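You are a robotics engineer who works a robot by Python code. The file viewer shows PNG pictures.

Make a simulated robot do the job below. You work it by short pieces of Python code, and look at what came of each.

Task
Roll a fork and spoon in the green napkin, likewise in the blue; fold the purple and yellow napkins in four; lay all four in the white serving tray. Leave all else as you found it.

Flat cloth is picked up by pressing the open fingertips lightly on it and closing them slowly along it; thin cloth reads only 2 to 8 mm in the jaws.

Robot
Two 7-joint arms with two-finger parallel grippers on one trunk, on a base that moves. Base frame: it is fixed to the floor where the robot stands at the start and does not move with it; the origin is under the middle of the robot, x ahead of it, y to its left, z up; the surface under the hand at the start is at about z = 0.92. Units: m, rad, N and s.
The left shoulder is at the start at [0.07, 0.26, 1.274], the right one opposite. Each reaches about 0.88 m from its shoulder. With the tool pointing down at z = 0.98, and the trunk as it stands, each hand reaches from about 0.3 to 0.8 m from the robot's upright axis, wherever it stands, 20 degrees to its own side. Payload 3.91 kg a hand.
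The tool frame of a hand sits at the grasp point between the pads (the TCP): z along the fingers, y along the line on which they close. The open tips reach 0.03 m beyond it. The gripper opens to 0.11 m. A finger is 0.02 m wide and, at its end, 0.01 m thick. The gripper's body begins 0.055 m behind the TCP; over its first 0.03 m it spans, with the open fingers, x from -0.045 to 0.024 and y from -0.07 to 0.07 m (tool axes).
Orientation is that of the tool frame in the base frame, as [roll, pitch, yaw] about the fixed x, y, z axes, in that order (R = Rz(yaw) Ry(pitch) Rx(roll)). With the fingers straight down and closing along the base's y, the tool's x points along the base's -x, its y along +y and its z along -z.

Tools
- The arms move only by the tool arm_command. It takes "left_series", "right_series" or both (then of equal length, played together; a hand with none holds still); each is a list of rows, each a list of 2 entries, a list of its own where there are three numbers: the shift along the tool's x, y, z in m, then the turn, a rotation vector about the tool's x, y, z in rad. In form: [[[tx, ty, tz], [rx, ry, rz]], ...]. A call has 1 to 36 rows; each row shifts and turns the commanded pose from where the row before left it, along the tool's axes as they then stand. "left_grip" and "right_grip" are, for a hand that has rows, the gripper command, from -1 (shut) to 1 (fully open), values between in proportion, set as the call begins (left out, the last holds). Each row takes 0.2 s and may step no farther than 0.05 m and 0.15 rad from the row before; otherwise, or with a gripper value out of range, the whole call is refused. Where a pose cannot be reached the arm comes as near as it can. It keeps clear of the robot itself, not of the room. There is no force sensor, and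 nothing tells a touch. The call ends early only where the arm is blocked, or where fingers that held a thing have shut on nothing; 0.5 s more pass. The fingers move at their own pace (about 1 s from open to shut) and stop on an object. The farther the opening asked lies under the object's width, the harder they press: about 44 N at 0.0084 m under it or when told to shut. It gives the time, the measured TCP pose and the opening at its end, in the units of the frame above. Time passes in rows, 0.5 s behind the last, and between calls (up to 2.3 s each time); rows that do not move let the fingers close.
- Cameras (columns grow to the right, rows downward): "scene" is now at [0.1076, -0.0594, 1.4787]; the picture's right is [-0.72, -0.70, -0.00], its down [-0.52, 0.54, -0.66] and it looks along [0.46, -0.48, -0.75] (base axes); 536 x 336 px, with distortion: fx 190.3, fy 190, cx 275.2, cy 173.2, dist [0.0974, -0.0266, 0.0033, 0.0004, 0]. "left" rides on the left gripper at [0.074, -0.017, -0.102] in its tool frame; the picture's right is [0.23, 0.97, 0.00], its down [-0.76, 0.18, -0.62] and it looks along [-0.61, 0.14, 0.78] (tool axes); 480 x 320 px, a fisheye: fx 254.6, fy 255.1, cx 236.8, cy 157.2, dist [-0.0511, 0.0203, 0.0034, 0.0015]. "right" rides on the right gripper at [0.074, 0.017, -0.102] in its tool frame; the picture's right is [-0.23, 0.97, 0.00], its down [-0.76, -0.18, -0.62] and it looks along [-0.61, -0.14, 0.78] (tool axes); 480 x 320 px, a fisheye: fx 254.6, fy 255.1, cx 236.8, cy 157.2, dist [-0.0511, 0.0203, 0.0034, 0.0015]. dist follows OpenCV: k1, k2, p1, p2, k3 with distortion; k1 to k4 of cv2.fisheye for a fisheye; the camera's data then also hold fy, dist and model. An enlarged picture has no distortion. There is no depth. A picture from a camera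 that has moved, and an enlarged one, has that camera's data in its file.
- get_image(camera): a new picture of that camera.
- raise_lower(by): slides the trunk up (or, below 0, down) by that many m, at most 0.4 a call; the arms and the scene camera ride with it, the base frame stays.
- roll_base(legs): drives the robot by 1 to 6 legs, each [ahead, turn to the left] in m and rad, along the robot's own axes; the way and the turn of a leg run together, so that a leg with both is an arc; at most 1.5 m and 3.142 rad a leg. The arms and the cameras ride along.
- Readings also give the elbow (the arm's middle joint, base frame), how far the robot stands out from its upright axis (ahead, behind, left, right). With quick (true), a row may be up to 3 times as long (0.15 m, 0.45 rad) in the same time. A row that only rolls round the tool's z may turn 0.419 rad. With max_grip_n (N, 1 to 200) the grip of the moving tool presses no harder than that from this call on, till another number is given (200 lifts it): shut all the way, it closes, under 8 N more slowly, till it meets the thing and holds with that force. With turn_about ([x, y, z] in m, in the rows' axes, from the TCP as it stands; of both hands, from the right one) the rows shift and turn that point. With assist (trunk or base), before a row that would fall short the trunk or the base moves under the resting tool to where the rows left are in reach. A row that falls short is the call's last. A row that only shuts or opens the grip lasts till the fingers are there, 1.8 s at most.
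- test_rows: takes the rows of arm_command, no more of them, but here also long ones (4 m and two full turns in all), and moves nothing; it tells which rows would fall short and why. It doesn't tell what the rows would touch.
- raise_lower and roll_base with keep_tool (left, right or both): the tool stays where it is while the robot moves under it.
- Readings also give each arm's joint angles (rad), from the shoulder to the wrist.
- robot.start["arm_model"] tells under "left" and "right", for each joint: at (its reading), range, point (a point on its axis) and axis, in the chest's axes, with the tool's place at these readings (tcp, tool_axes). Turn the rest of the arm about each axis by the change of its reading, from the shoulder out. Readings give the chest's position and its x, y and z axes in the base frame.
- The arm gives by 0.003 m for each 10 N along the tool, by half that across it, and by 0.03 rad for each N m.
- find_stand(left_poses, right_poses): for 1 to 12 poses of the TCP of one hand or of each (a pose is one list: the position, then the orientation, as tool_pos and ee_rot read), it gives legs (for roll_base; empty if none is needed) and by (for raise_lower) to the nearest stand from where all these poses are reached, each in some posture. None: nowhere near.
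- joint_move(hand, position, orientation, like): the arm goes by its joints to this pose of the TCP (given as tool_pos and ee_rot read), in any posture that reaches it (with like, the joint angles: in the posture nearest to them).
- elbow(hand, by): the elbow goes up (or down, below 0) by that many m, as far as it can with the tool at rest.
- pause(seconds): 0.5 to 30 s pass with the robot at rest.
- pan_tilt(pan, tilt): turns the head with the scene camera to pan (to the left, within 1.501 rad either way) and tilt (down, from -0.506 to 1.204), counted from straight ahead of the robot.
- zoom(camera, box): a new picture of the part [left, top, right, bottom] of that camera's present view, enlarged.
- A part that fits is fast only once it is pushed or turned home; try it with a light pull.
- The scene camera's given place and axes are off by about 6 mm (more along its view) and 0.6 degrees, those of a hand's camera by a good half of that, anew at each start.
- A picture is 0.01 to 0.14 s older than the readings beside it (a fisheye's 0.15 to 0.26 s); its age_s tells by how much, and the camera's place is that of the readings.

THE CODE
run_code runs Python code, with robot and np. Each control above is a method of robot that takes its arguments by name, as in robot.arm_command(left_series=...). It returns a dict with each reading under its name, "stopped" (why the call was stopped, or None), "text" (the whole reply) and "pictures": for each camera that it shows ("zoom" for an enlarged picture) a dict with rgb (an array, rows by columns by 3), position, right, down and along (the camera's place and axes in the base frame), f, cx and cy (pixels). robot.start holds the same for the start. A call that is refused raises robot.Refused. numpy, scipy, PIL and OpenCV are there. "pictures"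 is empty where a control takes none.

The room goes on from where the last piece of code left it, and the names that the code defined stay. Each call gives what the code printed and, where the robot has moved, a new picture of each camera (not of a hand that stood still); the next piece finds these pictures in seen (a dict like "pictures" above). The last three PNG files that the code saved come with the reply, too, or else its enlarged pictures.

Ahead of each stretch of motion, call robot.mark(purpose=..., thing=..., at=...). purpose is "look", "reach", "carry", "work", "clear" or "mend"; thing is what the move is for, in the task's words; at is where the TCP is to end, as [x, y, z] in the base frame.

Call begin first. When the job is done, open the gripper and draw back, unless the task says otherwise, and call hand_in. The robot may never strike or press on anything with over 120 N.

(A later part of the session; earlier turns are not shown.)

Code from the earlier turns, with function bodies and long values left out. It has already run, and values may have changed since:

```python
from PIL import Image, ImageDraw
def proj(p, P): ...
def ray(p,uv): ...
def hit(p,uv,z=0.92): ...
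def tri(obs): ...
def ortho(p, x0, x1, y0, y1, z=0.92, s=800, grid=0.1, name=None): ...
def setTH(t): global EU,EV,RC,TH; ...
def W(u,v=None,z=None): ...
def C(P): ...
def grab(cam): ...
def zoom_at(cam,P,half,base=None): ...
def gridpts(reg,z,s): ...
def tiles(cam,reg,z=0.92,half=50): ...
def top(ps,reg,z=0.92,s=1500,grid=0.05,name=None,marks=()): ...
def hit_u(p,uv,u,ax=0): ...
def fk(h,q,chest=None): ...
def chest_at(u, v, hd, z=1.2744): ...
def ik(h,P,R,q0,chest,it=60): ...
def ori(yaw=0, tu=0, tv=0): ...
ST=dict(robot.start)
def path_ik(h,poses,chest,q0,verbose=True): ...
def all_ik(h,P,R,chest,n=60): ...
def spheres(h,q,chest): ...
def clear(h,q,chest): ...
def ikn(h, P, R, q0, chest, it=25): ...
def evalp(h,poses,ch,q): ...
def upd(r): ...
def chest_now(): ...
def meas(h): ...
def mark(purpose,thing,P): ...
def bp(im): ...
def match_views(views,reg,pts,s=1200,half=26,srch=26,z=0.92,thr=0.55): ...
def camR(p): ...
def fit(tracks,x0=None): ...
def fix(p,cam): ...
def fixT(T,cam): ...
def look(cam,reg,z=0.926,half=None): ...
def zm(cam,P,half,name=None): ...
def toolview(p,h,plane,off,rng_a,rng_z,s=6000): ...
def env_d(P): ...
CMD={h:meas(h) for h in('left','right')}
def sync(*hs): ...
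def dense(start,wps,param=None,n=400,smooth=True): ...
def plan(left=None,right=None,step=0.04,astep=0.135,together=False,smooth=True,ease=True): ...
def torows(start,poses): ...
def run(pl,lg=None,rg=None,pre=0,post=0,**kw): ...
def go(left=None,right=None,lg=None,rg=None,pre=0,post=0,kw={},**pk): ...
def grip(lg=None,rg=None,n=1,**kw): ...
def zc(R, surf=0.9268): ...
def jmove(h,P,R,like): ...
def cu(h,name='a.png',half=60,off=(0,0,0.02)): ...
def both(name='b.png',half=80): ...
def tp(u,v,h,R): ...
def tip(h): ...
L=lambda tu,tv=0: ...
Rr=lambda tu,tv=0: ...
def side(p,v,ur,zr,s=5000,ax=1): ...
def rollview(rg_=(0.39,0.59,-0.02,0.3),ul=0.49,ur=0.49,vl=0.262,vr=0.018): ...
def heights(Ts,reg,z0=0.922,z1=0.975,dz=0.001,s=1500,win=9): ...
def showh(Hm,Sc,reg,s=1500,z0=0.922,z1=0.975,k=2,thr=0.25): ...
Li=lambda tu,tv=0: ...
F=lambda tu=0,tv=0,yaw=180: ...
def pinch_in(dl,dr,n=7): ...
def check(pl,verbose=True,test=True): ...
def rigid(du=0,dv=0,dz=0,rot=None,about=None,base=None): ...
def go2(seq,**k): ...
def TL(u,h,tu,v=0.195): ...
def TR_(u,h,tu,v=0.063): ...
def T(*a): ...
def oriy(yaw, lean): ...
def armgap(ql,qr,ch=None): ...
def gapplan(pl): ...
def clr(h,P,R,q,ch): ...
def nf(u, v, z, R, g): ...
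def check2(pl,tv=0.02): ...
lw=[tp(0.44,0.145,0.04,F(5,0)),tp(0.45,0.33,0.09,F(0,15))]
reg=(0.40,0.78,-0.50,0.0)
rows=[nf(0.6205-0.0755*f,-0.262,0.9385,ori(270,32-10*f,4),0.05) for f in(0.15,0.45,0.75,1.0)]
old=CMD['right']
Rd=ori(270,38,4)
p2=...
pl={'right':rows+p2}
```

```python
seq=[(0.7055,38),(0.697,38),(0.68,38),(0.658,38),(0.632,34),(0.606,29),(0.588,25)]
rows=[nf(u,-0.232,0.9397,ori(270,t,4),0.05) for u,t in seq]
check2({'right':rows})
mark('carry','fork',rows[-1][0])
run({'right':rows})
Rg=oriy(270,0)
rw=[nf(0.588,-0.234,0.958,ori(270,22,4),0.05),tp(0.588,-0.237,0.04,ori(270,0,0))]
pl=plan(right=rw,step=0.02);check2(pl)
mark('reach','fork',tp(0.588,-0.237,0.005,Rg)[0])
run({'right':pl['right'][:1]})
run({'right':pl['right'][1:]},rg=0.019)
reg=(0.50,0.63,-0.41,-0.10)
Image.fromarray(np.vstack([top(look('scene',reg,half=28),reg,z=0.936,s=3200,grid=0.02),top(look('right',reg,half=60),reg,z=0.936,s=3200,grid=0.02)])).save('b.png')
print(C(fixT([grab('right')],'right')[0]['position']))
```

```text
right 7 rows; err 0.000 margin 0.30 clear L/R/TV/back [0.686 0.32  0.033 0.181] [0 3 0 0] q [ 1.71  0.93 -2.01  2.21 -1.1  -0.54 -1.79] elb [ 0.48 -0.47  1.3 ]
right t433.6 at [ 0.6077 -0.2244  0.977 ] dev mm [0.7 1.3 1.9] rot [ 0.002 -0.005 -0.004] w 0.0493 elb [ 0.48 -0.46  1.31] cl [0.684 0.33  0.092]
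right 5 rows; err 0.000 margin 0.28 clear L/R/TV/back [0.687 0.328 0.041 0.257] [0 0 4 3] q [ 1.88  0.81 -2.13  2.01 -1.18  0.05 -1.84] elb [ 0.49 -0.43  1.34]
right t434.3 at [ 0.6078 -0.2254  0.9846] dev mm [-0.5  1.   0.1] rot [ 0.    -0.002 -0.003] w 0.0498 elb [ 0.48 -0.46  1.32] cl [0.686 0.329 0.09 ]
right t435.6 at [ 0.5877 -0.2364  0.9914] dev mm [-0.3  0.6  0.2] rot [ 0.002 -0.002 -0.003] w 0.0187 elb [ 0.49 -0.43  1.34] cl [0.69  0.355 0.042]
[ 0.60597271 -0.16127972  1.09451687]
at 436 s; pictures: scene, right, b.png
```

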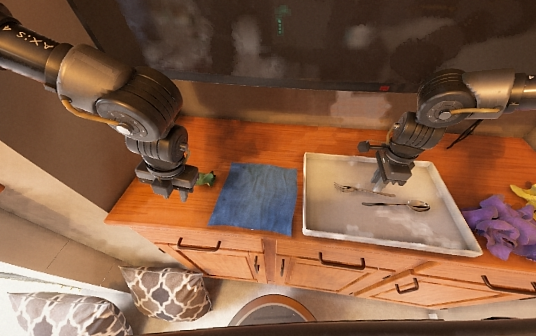

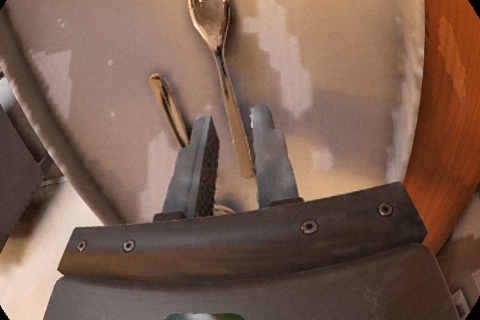

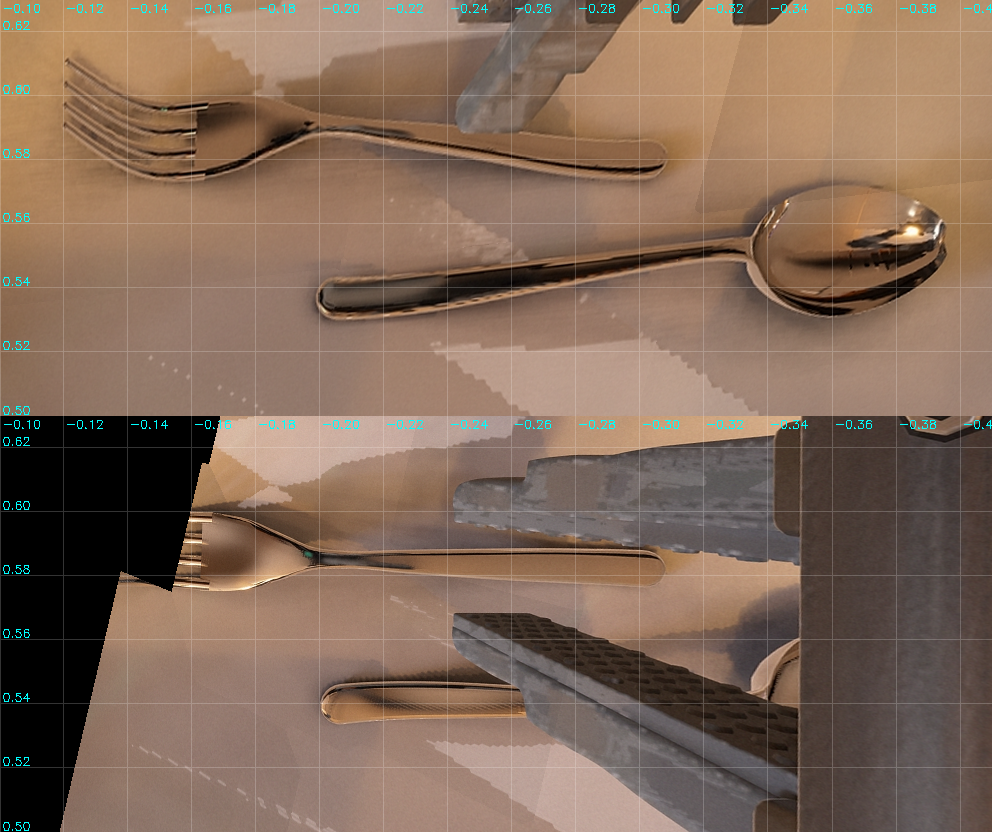

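```python
Rg=oriy(267.5,-8)
print(np.round(Rg[:,2],2))
ch=chest_now();q=np.array(ST['right_joint angles'])
for P,R in[tp(0.5045,0.11,0.004,oriy(267.3,-8)),tp(0.5235,0.154,0.014,oriy(266.8,-8)),tp(0.5235,0.154,0.075,oriy(266.8,-8))]:
    q=evalp('right',[(P,R)],ch,q);print('   gap',round(armgap(ST['left_joint angles'],q),3))
pl=plan(right=[tp(0.5845,-0.236,0.022,Rg),tp(0.5845,-0.236,0.0063,Rg)],step=0.014);check2(pl)
run(pl)
cu('right','a.png',60)
```

```text
[ 0.01  0.14 -0.99]
r [0.50434266 0.10666355 0.95496643] e0.000 m0.40 q [ 1.72 -0.   -1.99  1.83 -1.   -0.02 -1.13] elb [ 0.55 -0.14  1.32] cl [0.362 0.622 0.047]
   gap 0.071
r [0.52331355 0.15066505 0.96496643] e0.000 m0.30 q [ 1.73 -0.1  -1.98  1.65 -1.01  0.07 -1.18] elb [ 0.54 -0.1   1.32] cl [0.318 0.628 0.058]
   gap 0.056
r [0.52331355 0.15066505 1.02596643] e0.000 m0.31 q [ 1.89 -0.09 -1.96  1.71 -0.99  0.2  -1.11] elb [ 0.53 -0.11  1.38] cl [0.318 0.628 0.068]
   gap 0.048
right 4 rows; err 0.000 margin 0.32 clear L/R/TV/back [0.696 0.324 0.043 0.26 ] [0 2 0 0] q [ 1.77  0.92 -2.09  1.99 -1.06  0.01 -1.91] elb [ 0.48 -0.47  1.31]
right t436.9 at [ 0.5845 -0.239   0.9572] dev mm [ 0.2  0.4 -0.1] rot [ 0.001 -0.     0.003] w 0.0187 elb [ 0.48 -0.47  1.31] cl [0.707 0.325 0.043]
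at 437 s; pictures: scene, right, a.png
```

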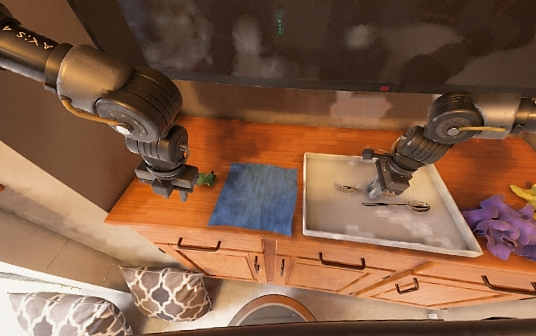

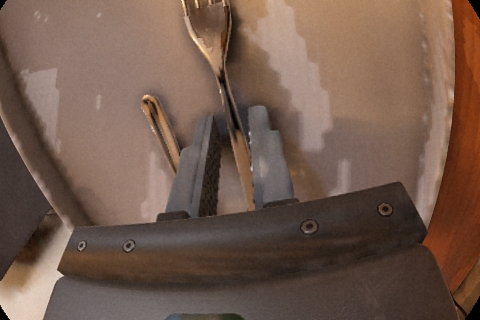

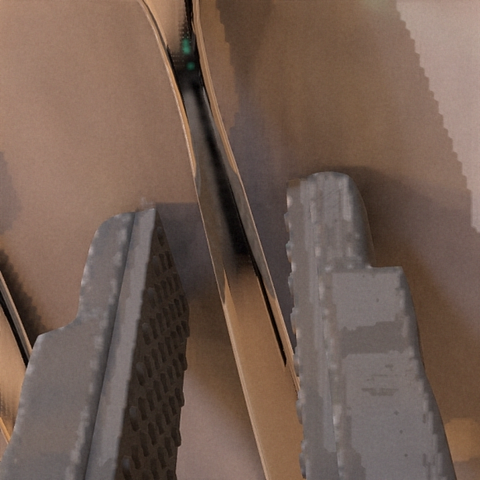

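```python
grip(None,0,n=7,max_grip_n=7)
assert ST['right_width']>0.005
Rp=oriy(267.3,-8)
rw=[tp(0.583,-0.236,0.035,Rg),tp(0.57,-0.20,0.075,Rg),tp(0.512,0.065,0.075,Rp),tp(0.5038,0.110,0.035,Rp),tp(0.5038,0.110,0.0042,Rp)]
pl=plan(right=rw,step=0.032);check2(pl);gapplan(pl)
mark('carry','fork',rw[-1][0])
run(pl,max_grip_n=14)
reg=(0.40,0.68,-0.01,0.28)
top(look('scene',reg,half=30),reg,z=0.93,s=3000,grid=0.02,name='b.png')
```

```text
right t439.3 at [ 0.5843 -0.239   0.9575] dev mm [-0.   0.3  0.2] rot [0.005 0.001 0.002] w 0.0085 elb [ 0.48 -0.47  1.31] cl [0.708 0.324 0.044]
right 16 rows; err 0.000 margin 0.32 clear L/R/TV/back [0.362 0.322 0.045 0.263] [14  1  0  0] q [ 1.74 -0.01 -2.02  1.84 -0.96 -0.01 -1.11] elb [ 0.55 -0.13  1.33]
arm gap min 0.068 at row 14, end 0.071
right t443.0 at [0.5031 0.1076 0.9555] dev mm [-0.5  1.   0.3] rot [ 0.003 -0.001  0.005] w 0.0077 elb [ 0.55 -0.14  1.31] cl [0.361 0.622 0.045]
at 443 s; pictures: scene, right, b.png
```

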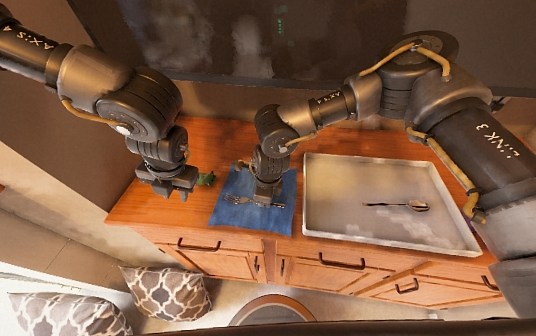

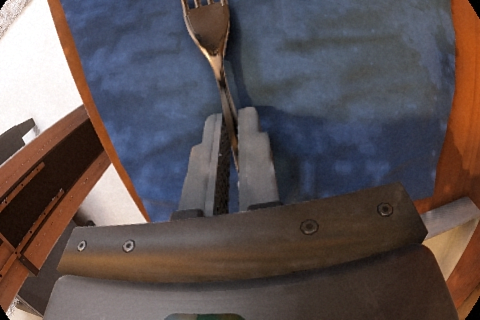

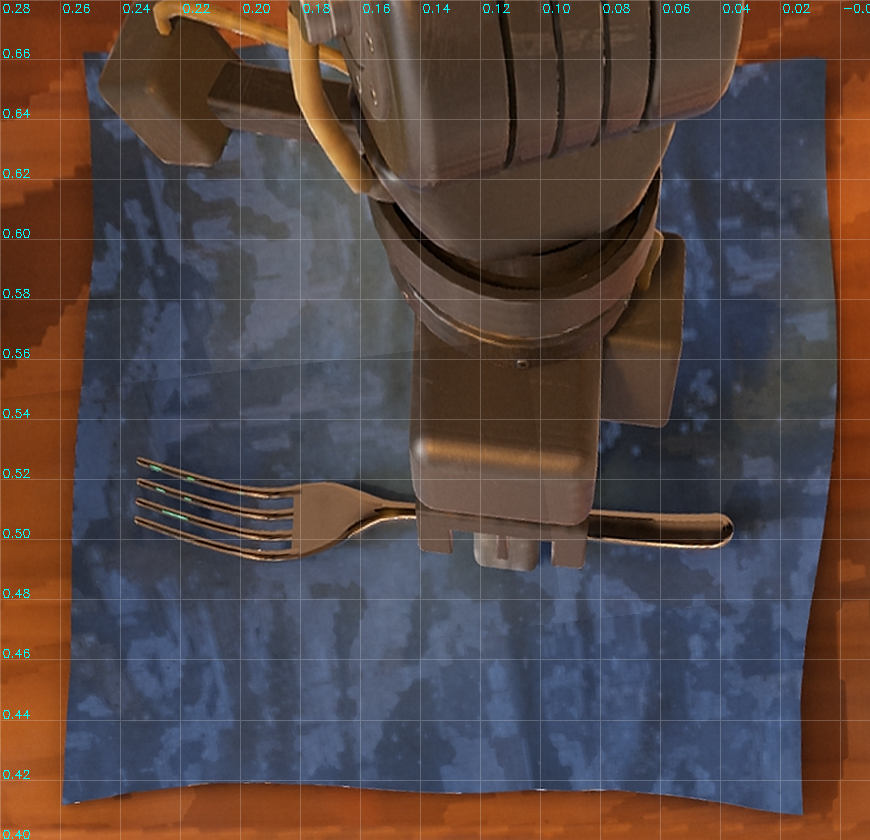

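```python
grip(None,0.018,n=3)
Rs=oriy(272.6,-8)
rw=[tp(0.504,0.107,0.04,Rp),tp(0.508,0.06,0.075,Rp),tp(0.538,-0.225,0.075,Rs),tp(0.543,-0.276,0.04,Rs),tp(0.543,-0.276,0.0063,Rs)]
pl=plan(right=rw,step=0.036);check2(pl)
mark('reach','spoon',rw[-1][0])
run(pl)
cu('right','a.png',60)
```

```text
right t444.0 at [0.5037 0.1075 0.9553] dev mm [0.  0.9 0.1] rot [ 0.001 -0.     0.002] w 0.0177 elb [ 0.55 -0.14  1.31] cl [0.361 0.621 0.045]
right 15 rows; err 0.000 margin 0.25 clear L/R/TV/back [0.363 0.283 0.046 0.288] [ 0 13  0  0] q [ 1.81  1.06 -2.14  2.11 -1.08 -0.02 -2.04] elb [ 0.44 -0.51  1.31]
right t447.5 at [ 0.5427 -0.2785  0.9573] dev mm [-0.4  0.9  0. ] rot [ 0.    -0.002  0.   ] w 0.0177 elb [ 0.44 -0.51  1.3 ] cl [0.745 0.284 0.08 ]
at 448 s; pictures: scene, right, a.png
```

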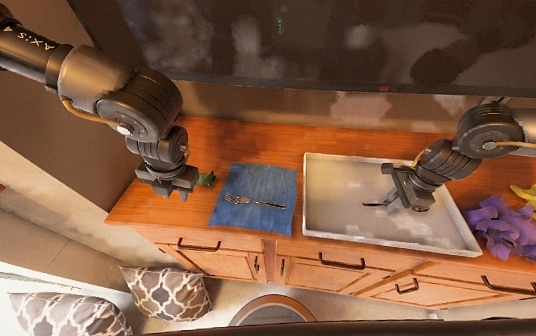

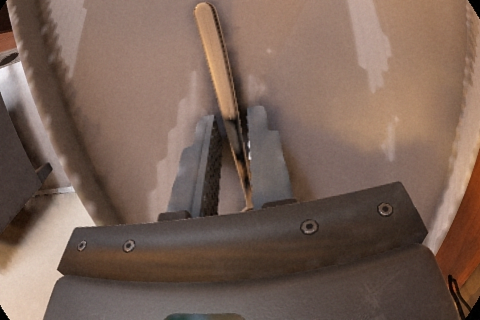

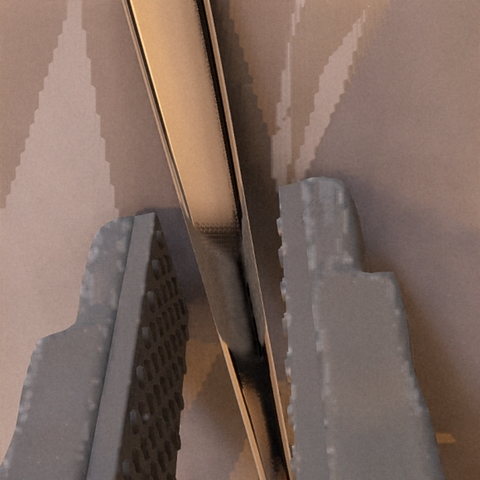

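```python
grip(None,0,n=7,max_grip_n=7)
assert ST['right_width']>0.005
Rp=oriy(268,-8)
rw=[tp(0.543,-0.276,0.035,Rs),tp(0.54,-0.24,0.078,Rs),tp(0.523,0.105,0.078,Rp),tp(0.522,0.152,0.04,Rp),tp(0.522,0.152,0.0135,Rp)]
pl=plan(right=rw,step=0.034);check2(pl);gapplan(pl)
mark('carry','spoon',rw[-1][0])
run(pl,max_grip_n=14)
cu('right','a.png',110)
zm('scene',(0.51,0.13,0.94),42,'b.png')
```

```text
right t449.9 at [ 0.5427 -0.2788  0.9569] dev mm [-0.5  0.5 -0.4] rot [ 0.001 -0.002  0.   ] w 0.0085 elb [ 0.44 -0.51  1.3 ] cl [0.746 0.283 0.08 ]
right 17 rows; err 0.000 margin 0.27 clear L/R/TV/back [0.32  0.281 0.051 0.293] [15  0 10 10] q [ 1.75 -0.1  -2.01  1.66 -0.97  0.08 -1.18] elb [ 0.54 -0.1   1.33]
arm gap min 0.052 at row 15, end 0.054
right t453.8 at [0.5213 0.1498 0.965 ] dev mm [-0.6  1.1  0.5] rot [ 0.001 -0.006  0.001] w 0.0083 elb [ 0.54 -0.11  1.31] cl [0.319 0.628 0.055]
at 454 s; pictures: scene, right, a.png, b.png
```

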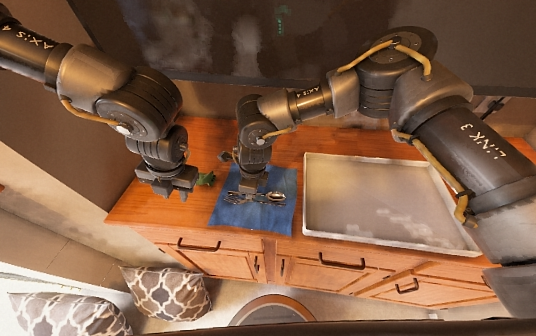

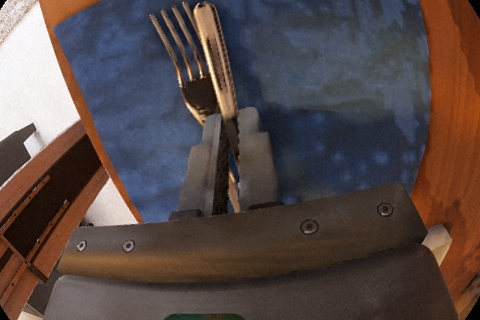

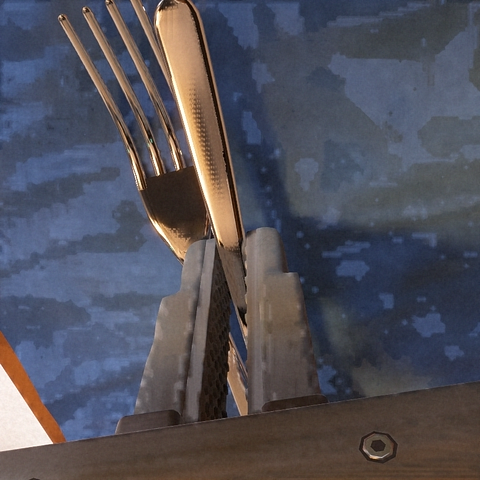

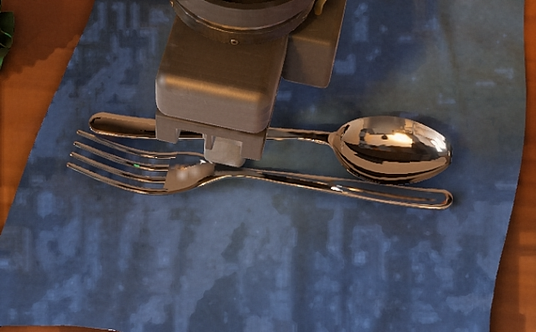

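```python
grip(None,0.016,n=3)
mark('reach','blue napkin',(0.421,0.035,0.951))
rw=[tp(0.521,0.148,0.05,Rp),tp(0.47,0.06,0.06,ori(225,0,3)),tp(0.421,0.035,0.03,F(0,0))]
lw=[tp(0.44,0.30,0.08,F(0,10)),tp(0.424,0.237,0.03,F(0,0))]
pl=plan(left=lw,right=rw,step=0.03);check2(pl);gapplan(pl)
run({h:p[:2] for h,p in pl.items()})
run({h:p[2:] for h,p in pl.items()},lg=0.03,rg=0.03)
reg=(0.40,0.68,-0.01,0.28)
top(look('scene',reg,half=30),reg,z=0.93,s=3000,grid=0.02,name='b.png')
both('a.png',100)
```

```text
right t454.8 at [0.5218 0.1494 0.9654] dev mm [-0.1  0.7  0.9] rot [ 0.001 -0.004  0.001] w 0.0163 elb [ 0.54 -0.11  1.31] cl [0.32  0.628 0.055]
left 14 rows; err 0.000 margin 0.19 clear L/R/TV/back [0.035 1.031 0.145 0.369] [ 0 13  0  0] q [ 1.88  0.31 -2.13  2.31 -1.03 -0.08  0.17] elb [0.44 0.44 1.37]
right 14 rows; err 0.000 margin 0.29 clear L/R/TV/back [0.32  0.619 0.054 0.296] [0 6 5 5] q [ 1.86 -0.03 -2.02  2.22 -1.03 -0.03  0.76] elb [ 0.54 -0.13  1.37]
arm gap min 0.050 at row 1, end 0.050
left t455.7 at [0.4459 0.3134 1.0377] dev mm [0.2 1.2 0.5] rot [ 0.002 -0.    -0.003] w 0.0318 elb [0.42 0.45 1.43] cl [0.031 1.069 0.148]
right t455.7 at [0.5206 0.1446 1.0025] dev mm [0.1 0.9 0.7] rot [0.004 0.    0.003] w 0.0163 elb [ 0.54 -0.12  1.34] cl [0.324 0.628 0.056]
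left t458.8 at [0.4238 0.2379 0.9817] dev mm [-0.2  0.9  0.5] rot [ 0.002  0.002 -0.001] w 0.0318 elb [0.44 0.44 1.37] cl [0.039 1.032 0.157]
right t458.8 at [0.4203 0.0353 0.9809] dev mm [-0.7  0.3 -0.3] rot [ 0. -0. -0.] w 0.0302 elb [ 0.55 -0.14  1.33] cl [0.446 0.621 0.047]
at 459 s; pictures: scene, right, left, b.png, a.png
```

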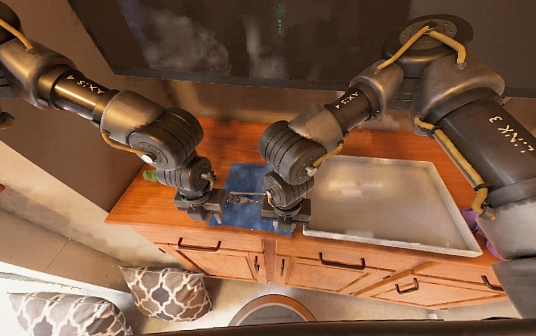

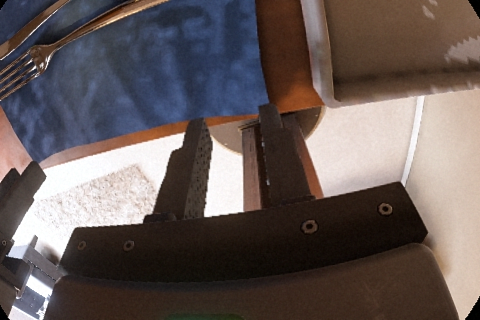

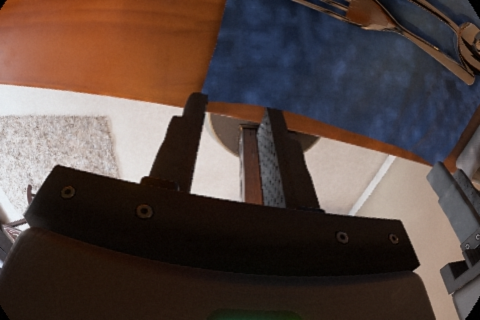

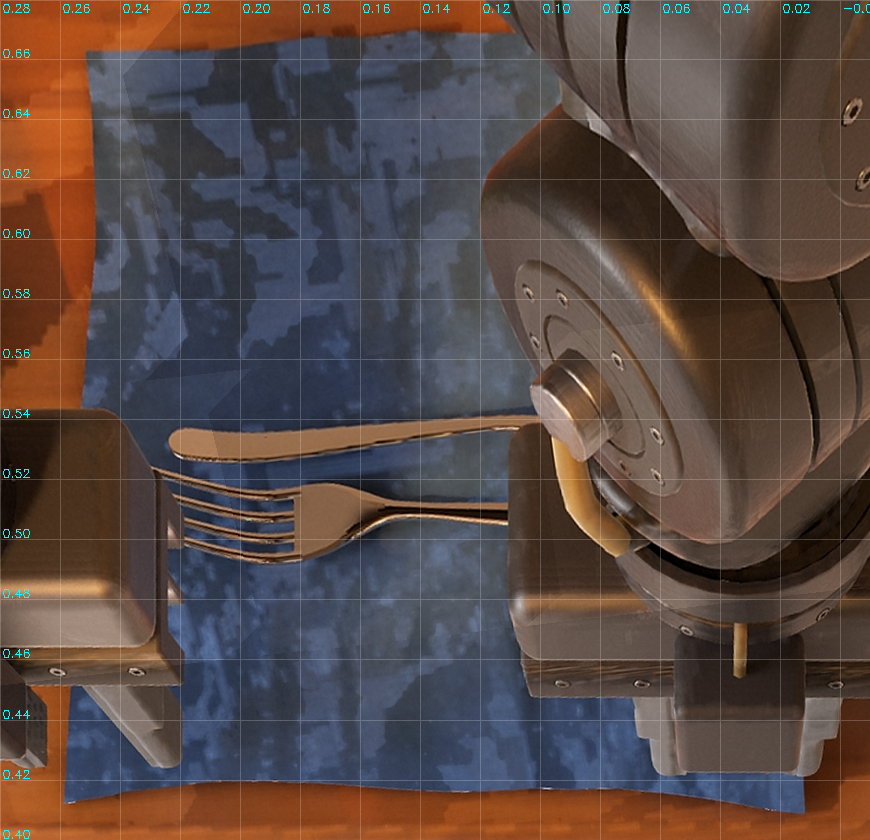

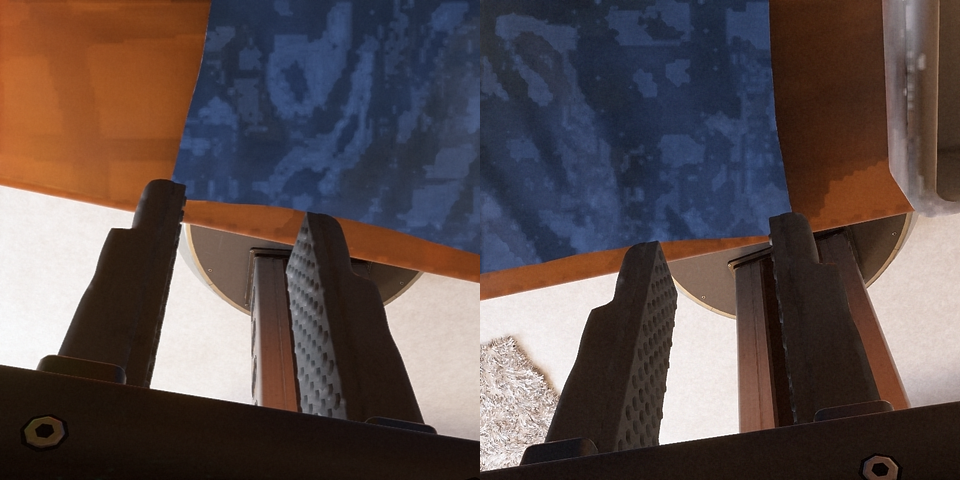

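```python
R0=F(0,0)
pl=plan(left=[tp(0.4245,0.2355,-0.0022,R0)],right=[tp(0.4225,0.0355,-0.003,R0)],step=0.012);check2(pl)
run(pl)
pinch_in([0,-0.0155,0],[0,0.0148,0])
both('a.png',90)
```

```text
left 4 rows; err 0.000 margin 0.21 clear L/R/TV/back [0.04  1.03  0.148 0.39 ] [0 3 3 3] q [ 1.78  0.3  -2.15  2.27 -1.05 -0.16  0.14] elb [0.45 0.43 1.34]
right 4 rows; err 0.000 margin 0.31 clear L/R/TV/back [0.446 0.623 0.05  0.292] [3 0 0 0] q [ 1.75 -0.04 -2.04  2.17 -1.07 -0.11  0.72] elb [ 0.55 -0.12  1.33]
left t460.4 at [0.4247 0.2362 0.9514] dev mm [0.2 0.7 2.4] rot [ 0.002 -0.002 -0.   ] w 0.029 elb [0.45 0.43 1.34] cl [0.044 1.031 0.15 ]
right t460.4 at [0.4217 0.0363 0.9508] dev mm [-0.8  0.8  2.6] rot [ 0.002 -0.002 -0.   ] w 0.0304 elb [ 0.55 -0.14  1.3 ] cl [0.444 0.622 0.046]
left t463.1 at [0.4246 0.2214 0.9514] dev mm [0.1 1.4 2.4] rot [ 0.002  0.002 -0.   ] w 0.0024 elb [0.46 0.42 1.34] cl [0.06  1.016 0.143]
right t463.1 at [0.4215 0.051  0.9509] dev mm [-1.   0.7  2.7] rot [ 0.    -0.002  0.002] w 0.0072 elb [ 0.55 -0.13  1.3 ] cl [0.43  0.625 0.049]
at 463 s; pictures: scene, right, left, a.png
```

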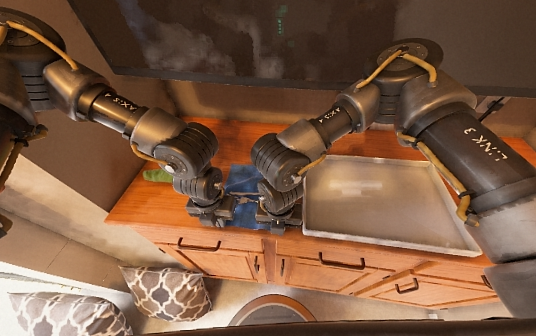

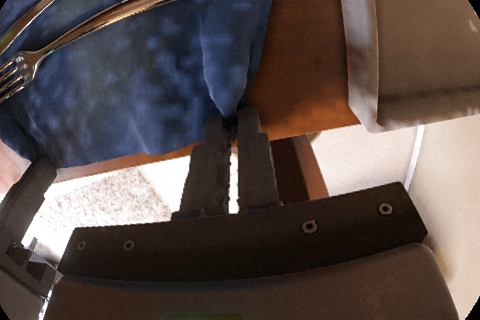

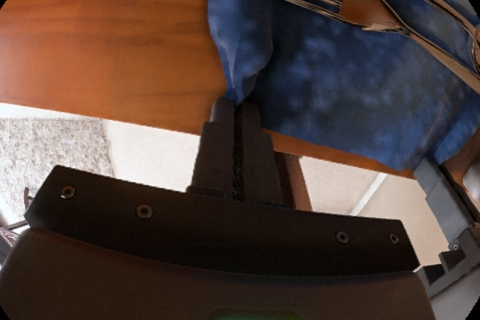

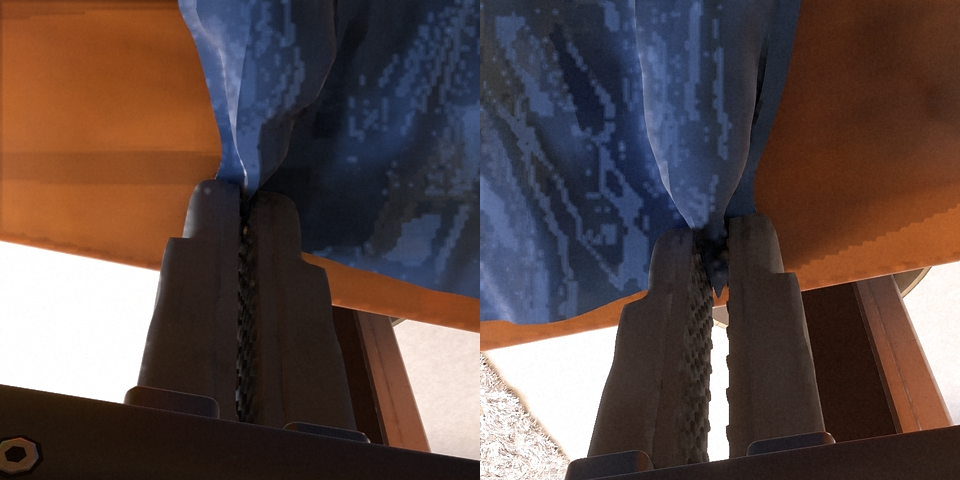

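```python
seq=[(0.432,0.024,0),(0.462,0.054,-8),(0.505,0.056,-16),(0.537,0.036,-19)]
lw=[tp(u,0.220,h,F(t,0)) for u,h,t in seq];rw=[tp(u,0.0503,h,F(t,0)) for u,h,t in seq]
pl=plan(left=lw,right=rw,together=True,step=0.016);check2(pl);gapplan(pl)
mark('work','blue napkin',lw[-1][0])
run(pl,max_grip_n=20)
both('a.png',130)
zm('scene',(0.53,0.135,0.94),48,'b.png')
```

```text
left 12 rows; err 0.000 margin 0.25 clear L/R/TV/back [0.053 1.014 0.032 0.244] [ 3 11 11 11] q [ 1.84  0.12 -2.21  1.53 -1.09  0.6  -0.36] elb [0.47 0.37 1.36]
right 12 rows; err 0.000 margin 0.30 clear L/R/TV/back [0.431 0.611 0.032 0.244] [ 5  7 11 11] q [ 1.8   0.05 -2.11  1.57 -1.    0.56  0.12] elb [ 0.55 -0.16  1.35]
arm gap min 0.018 at row 5, end 0.018
left t465.9 at [0.545  0.2209 0.9867] dev mm [0.2 0.9 0.8] rot [ 0.002 -0.006 -0.001] w 0.0021 elb [0.47 0.37 1.36] cl [0.108 1.015 0.033]
right t465.9 at [0.544  0.0509 0.9862] dev mm [-0.8  0.6  0.3] rot [ 0.002 -0.006  0.003] w 0.002 elb [ 0.56 -0.17  1.32] cl [0.43  0.61  0.032]
at 466 s; pictures: scene, right, left, a.png, b.png
```

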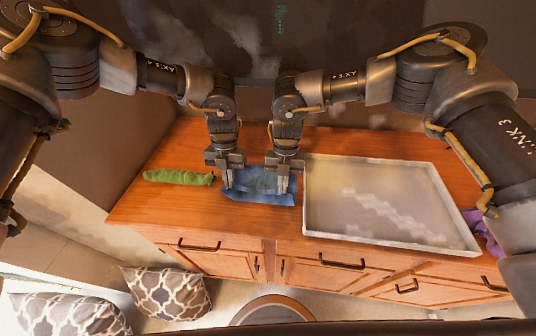

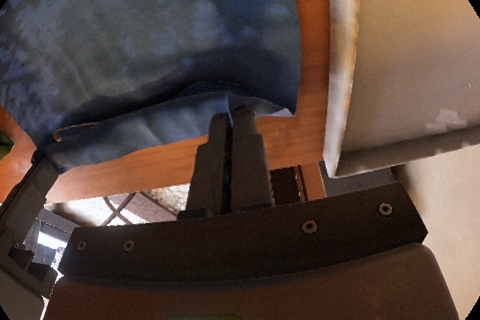

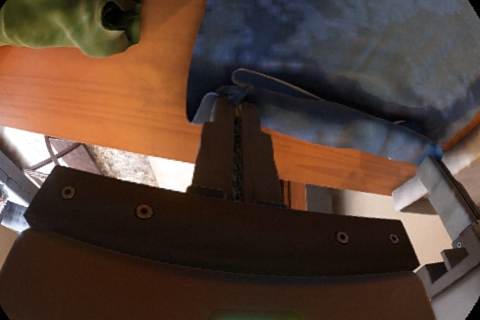

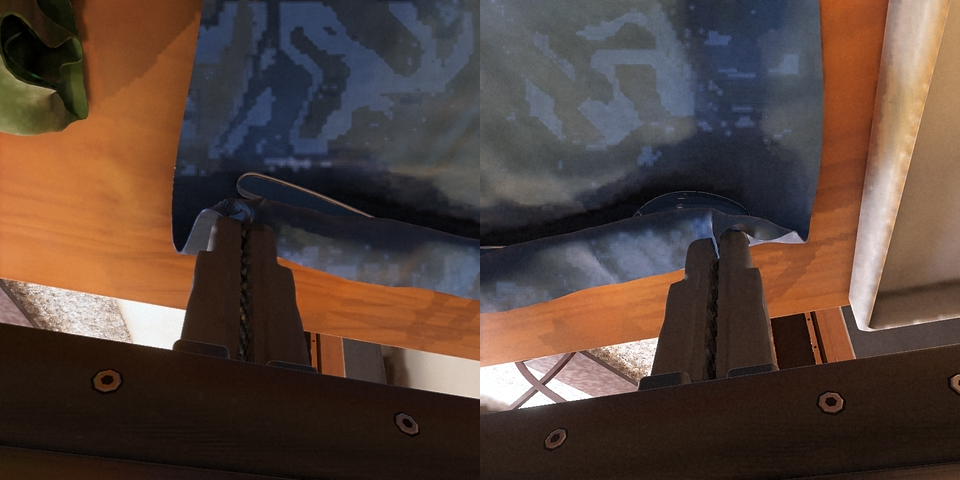

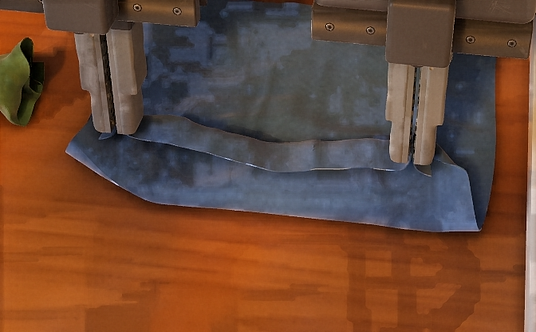

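```python
seq=[(0.55,0.028,-14),(0.559,0.022,-11)]
lw=[tp(u,0.223,h,F(t,0)) for u,h,t in seq];rw=[tp(u+0.002,0.048,h+0.001,F(t,0)) for u,h,t in seq]
pl=plan(left=lw,right=rw,together=True,step=0.008);check2(pl)
run(pl)
both('a.png',130)
reg=(0.46,0.68,-0.01,0.28)
top(look('scene',reg,half=30),reg,z=0.93,s=3300,grid=0.02,name='b.png')
```

```text
left 5 rows; err 0.000 margin 0.36 clear L/R/TV/back [0.097 1.015 0.033 0.236] [4 0 0 4] q [ 1.81  0.15 -2.18  1.57 -1.07  0.42 -0.34] elb [0.47 0.38 1.35]
right 5 rows; err 0.000 margin 0.32 clear L/R/TV/back [0.431 0.611 0.032 0.234] [0 0 0 4] q [ 1.78  0.07 -2.08  1.59 -1.05  0.39  0.11] elb [ 0.56 -0.16  1.34]
left t468.0 at [0.5636 0.2231 0.9732] dev mm [0.1 0.1 0.4] rot [-0.005  0.002 -0.   ] w 0.0021 elb [0.47 0.38 1.35] cl [0.097 1.018 0.041]
right t468.0 at [0.565 0.049 0.974] dev mm [-0.5  1.   0.2] rot [0.005 0.002 0.001] w 0.002 elb [ 0.56 -0.17  1.32] cl [0.432 0.61  0.034]
at 468 s; pictures: scene, right, left, a.png, b.png
```

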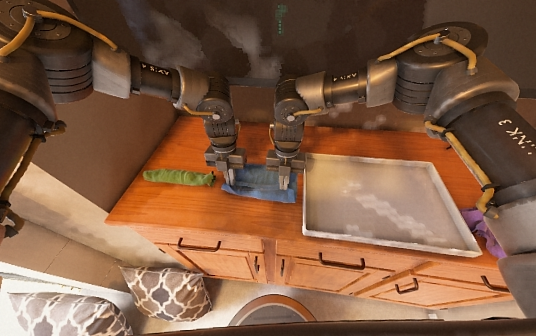

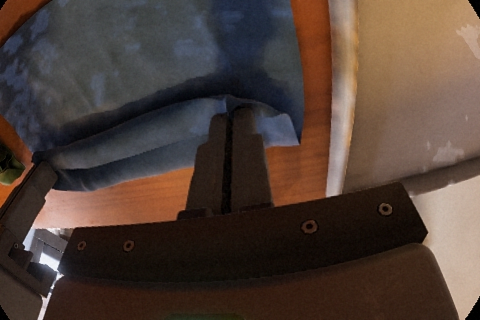

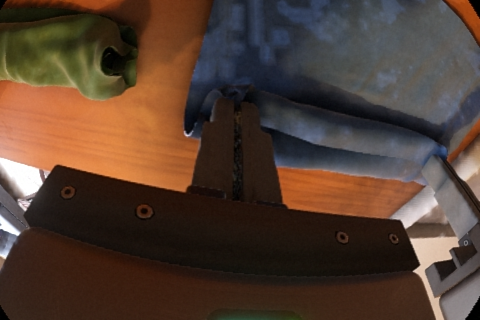

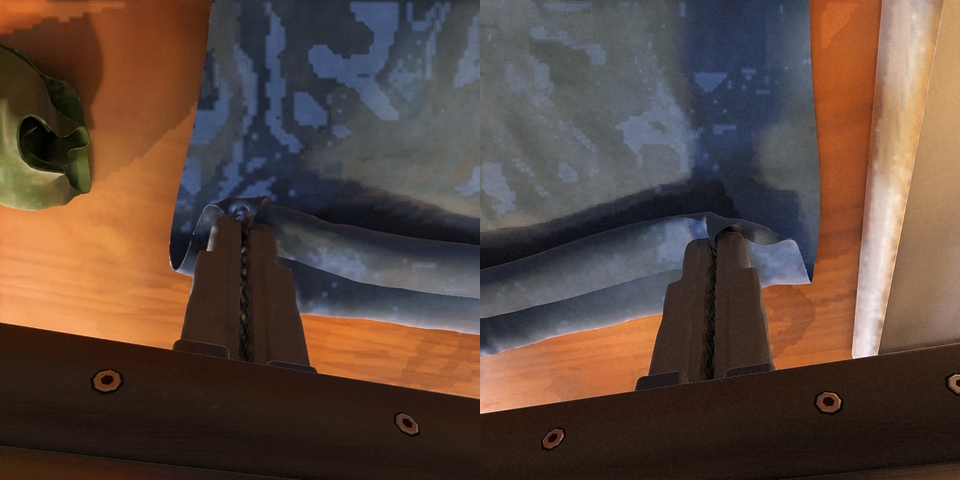

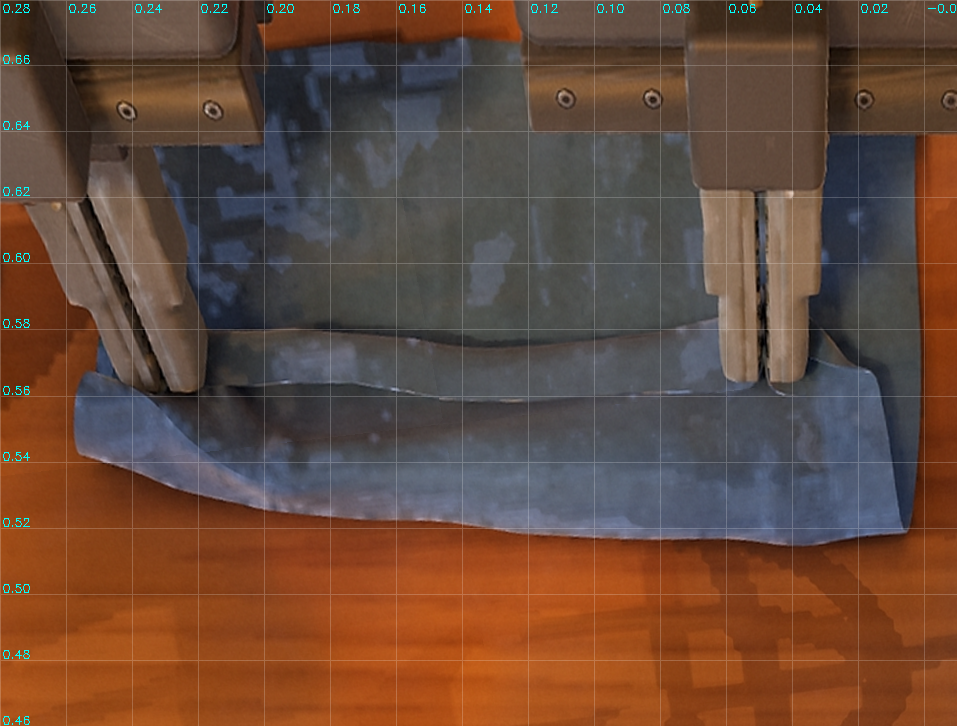

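```python
grip(0.022,0.022,n=3)
Rf=F(16,0)
mark('reach','blue napkin',tp(0.657,0.229,0.0,Rf)[0])
lw=[tp(0.565,0.224,0.048,F(-6,0)),tp(0.63,0.228,0.045,F(12,0)),tp(0.657,0.229,0.025,Rf)]
rw=[tp(0.567,0.047,0.048,F(-6,0)),tp(0.63,0.03,0.045,F(12,0)),tp(0.655,0.027,0.025,Rf)]
pl=plan(left=lw,right=rw,together=True,step=0.024);check2(pl)
run({h:p[:2] for h,p in pl.items()})
run({h:p[2:] for h,p in pl.items()},lg=0.029,rg=0.029)
reg=(0.48,0.70,-0.02,0.28)
a=top(look('scene',reg,half=30),reg,z=0.928,s=3200,grid=0.02)
b=top(look('left',(0.62,0.69,0.19,0.27),half=60)+look('right',(0.62,0.69,-0.01,0.07),half=60),(0.62,0.70,-0.02,0.28),z=0.927,s=3200,grid=0.02)
Image.fromarray(np.vstack([a,b[:,:a.shape[1]]])).save('a.png')
```

```text
left t469.2 at [0.5638 0.2229 0.9731] dev mm [ 0.3 -0.1  0.3] rot [-0.005  0.002 -0.   ] w 0.0221 elb [0.47 0.38 1.35] cl [0.098 1.017 0.041]
right t469.2 at [0.5653 0.0489 0.9738] dev mm [-0.3  0.9  0. ] rot [0.005 0.002 0.001] w 0.022 elb [ 0.56 -0.17  1.32] cl [0.432 0.61  0.034]
left 7 rows; err 0.000 margin 0.39 clear L/R/TV/back [0.072 1.017 0.039 0.199] [4 0 0 6] q [ 1.78  0.22 -2.11  1.6  -0.97 -0.07 -0.35] elb [0.46 0.4  1.34]
right 7 rows; err 0.000 margin 0.32 clear L/R/TV/back [0.433 0.608 0.037 0.201] [0 4 0 6] q [ 1.81  0.09 -2.13  1.66 -1.05 -0.09  0.13] elb [ 0.56 -0.17  1.35]
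left t470.2 at [0.5684 0.224  0.9996] dev mm [-0.2 -0.2  0.5] rot [-0.002 -0.001 -0.   ] w 0.0221 elb [0.46 0.39 1.38] cl [0.083 1.018 0.042]
right t470.2 at [0.5702 0.0476 0.9996] dev mm [-0.4  0.9  0.5] rot [ 0.007  0.    -0.001] w 0.022 elb [ 0.56 -0.18  1.34] cl [0.434 0.606 0.04 ]
left t471.6 at [0.6508 0.2288 0.9754] dev mm [ 0.4 -0.2  0.1] rot [ 0.002  0.005 -0.001] w 0.0291 elb [0.46 0.4  1.34] cl [0.078 1.023 0.043]
right t471.6 at [0.6475 0.0277 0.9756] dev mm [-0.9  0.7  0.3] rot [0.002 0.    0.   ] w 0.029 elb [ 0.56 -0.18  1.34] cl [0.453 0.605 0.042]
at 472 s; pictures: scene, right, left, a.png
```

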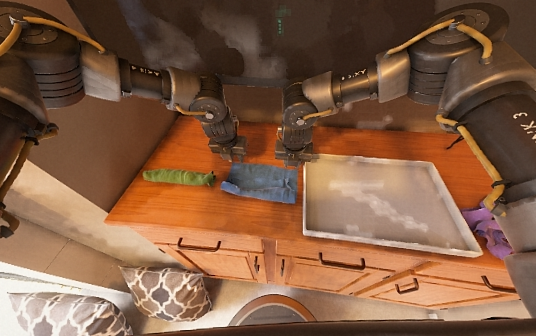

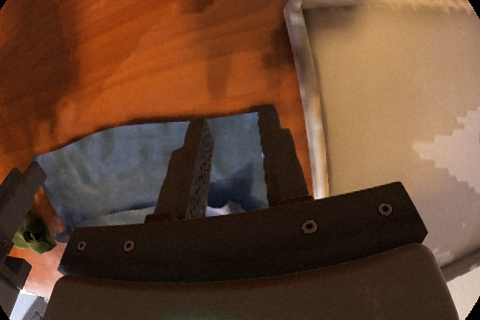

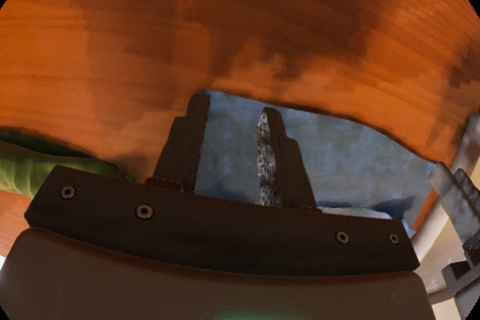

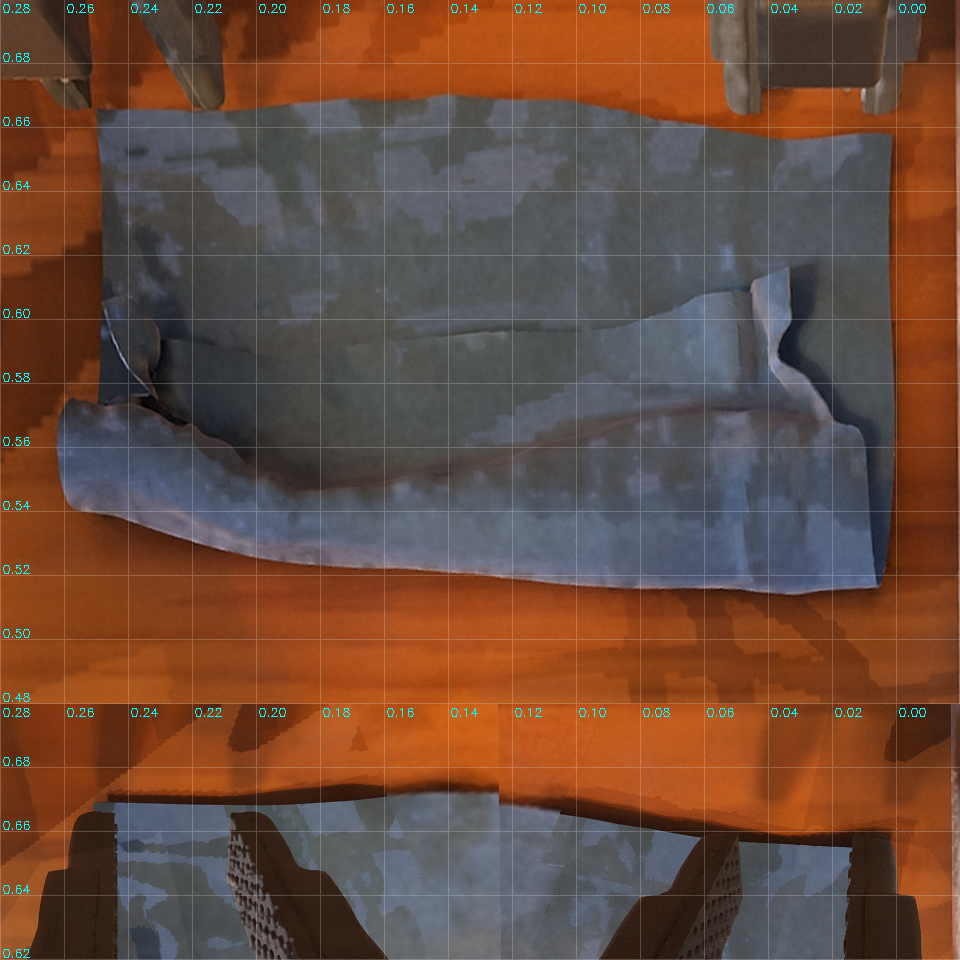

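```python
pl=plan(left=[tp(0.6605,0.229,0.0,Rf)],right=[tp(0.652,0.0235,-0.0007,Rf)],step=0.010);check2(pl)
run(pl)
pinch_in([0,-0.014,0],[0,0.014,0])
both('a.png',70)
```

```text
left 4 rows; err 0.000 margin 0.44 clear L/R/TV/back [0.073 1.023 0.037 0.195] [3 0 3 3] q [ 1.71  0.22 -2.09  1.55 -0.98 -0.11 -0.4 ] elb [0.47 0.4  1.31]
right 4 rows; err 0.000 margin 0.36 clear L/R/TV/back [0.455 0.605 0.04  0.201] [0 0 3 0] q [ 1.73  0.11 -2.1   1.64 -1.08 -0.16  0.11] elb [ 0.56 -0.18  1.32]
left t472.8 at [0.6535 0.229  0.9529] dev mm [-0.4 -0.   2.6] rot [-0.     0.002 -0.001] w 0.0291 elb [0.47 0.4  1.33] cl [0.081 1.023 0.04 ]
right t472.8 at [0.6447 0.0246 0.9521] dev mm [-0.6  1.1  2.5] rot [ 0.002 -0.004  0.   ] w 0.029 elb [ 0.56 -0.18  1.32] cl [0.456 0.605 0.04 ]
left t474.6 at [0.6537 0.2148 0.9529] dev mm [-0.2 -0.2  2.6] rot [ 0.002 -0.006  0.002] w 0.0066 elb [0.47 0.39 1.33] cl [0.092 1.009 0.041]
right t474.6 at [0.6443 0.0381 0.9521] dev mm [-1.1  0.6  2.5] rot [ 0.002 -0.005 -0.003] w 0.002 elb [ 0.56 -0.17  1.32] cl [0.443 0.611 0.042]
at 475 s; pictures: scene, right, left, a.png
```

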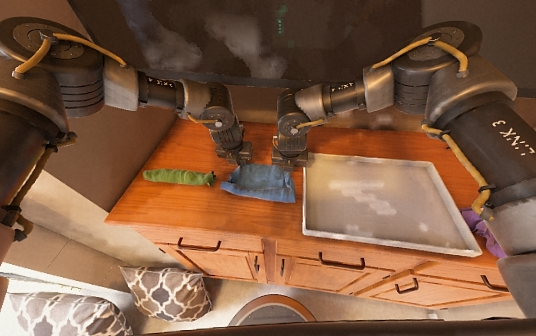

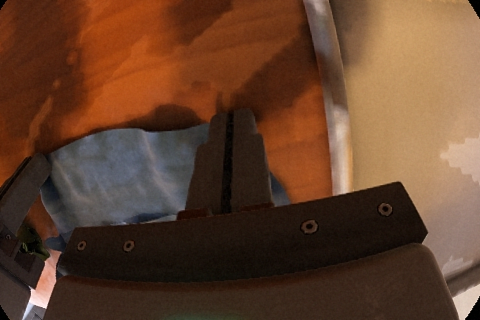

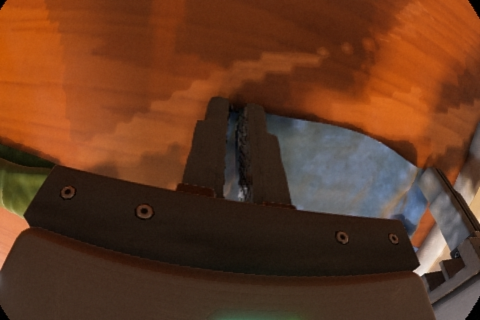

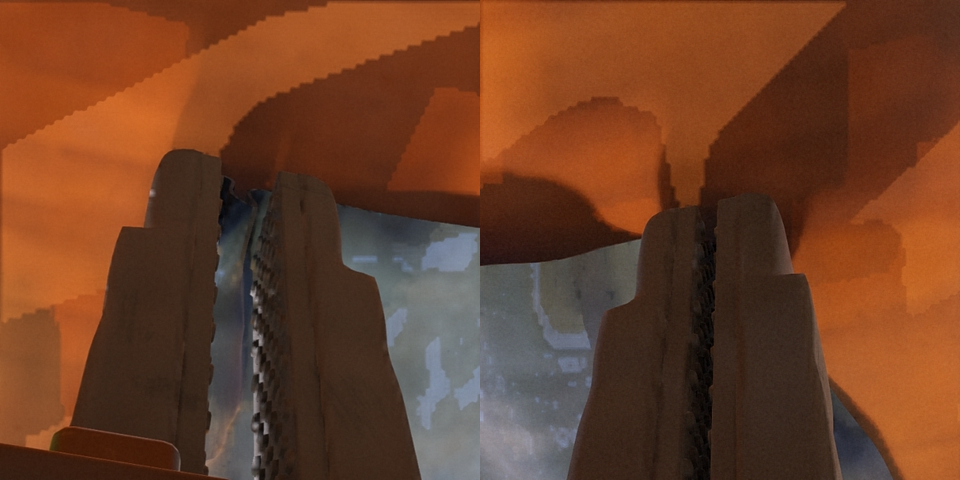

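```python
ls=[(0.635,0.052,14),(0.57,0.092,16),(0.505,0.082,20),(0.478,0.04,22),(0.471,0.02,22)]
rs=[(0.63,0.047,14),(0.572,0.08,16),(0.518,0.07,20),(0.495,0.035,22),(0.486,0.018,22)]
lw=[tp(u,0.217,h,F(t,0)) for u,h,t in ls];rw=[tp(u,0.0375,h,F(t,0)) for u,h,t in rs]
pl=plan(left=lw,right=rw,together=True,step=0.018);check2(pl);gapplan(pl)
mark('work','blue napkin',lw[-1][0])
run(pl,pre=1,max_grip_n=20)
both('a.png',150)
zm('scene',(0.52,0.135,0.94),48,'b.png')
```

```text
left 17 rows; err 0.000 margin 0.13 clear L/R/TV/back [0.056 1.009 0.04  0.197] [8 0 0 0] q [ 1.84  0.15 -2.22  2.38 -1.1  -0.57  0.4 ] elb [0.46 0.38 1.36]
right 17 rows; err 0.000 margin 0.19 clear L/R/TV/back [0.444 0.609 0.042 0.205] [3 3 0 0] q [ 1.88 -0.21 -2.16  2.21 -1.17 -0.35  0.93] elb [ 0.52 -0.07  1.37]
arm gap min 0.026 at row 0, end 0.029
left t478.7 at [0.4617 0.2174 0.9696] dev mm [-0.3  0.4  0.1] rot [ 0.003  0.004 -0.   ] w 0.0065 elb [0.47 0.38 1.35] cl [0.093 1.012 0.134]
right t478.7 at [0.4764 0.0387 0.9677] dev mm [-0.6  1.2  0.2] rot [0.    0.002 0.002] w 0.0018 elb [ 0.52 -0.07  1.37] cl [0.442 0.629 0.079]
at 479 s; pictures: scene, right, left, a.png, b.png
```

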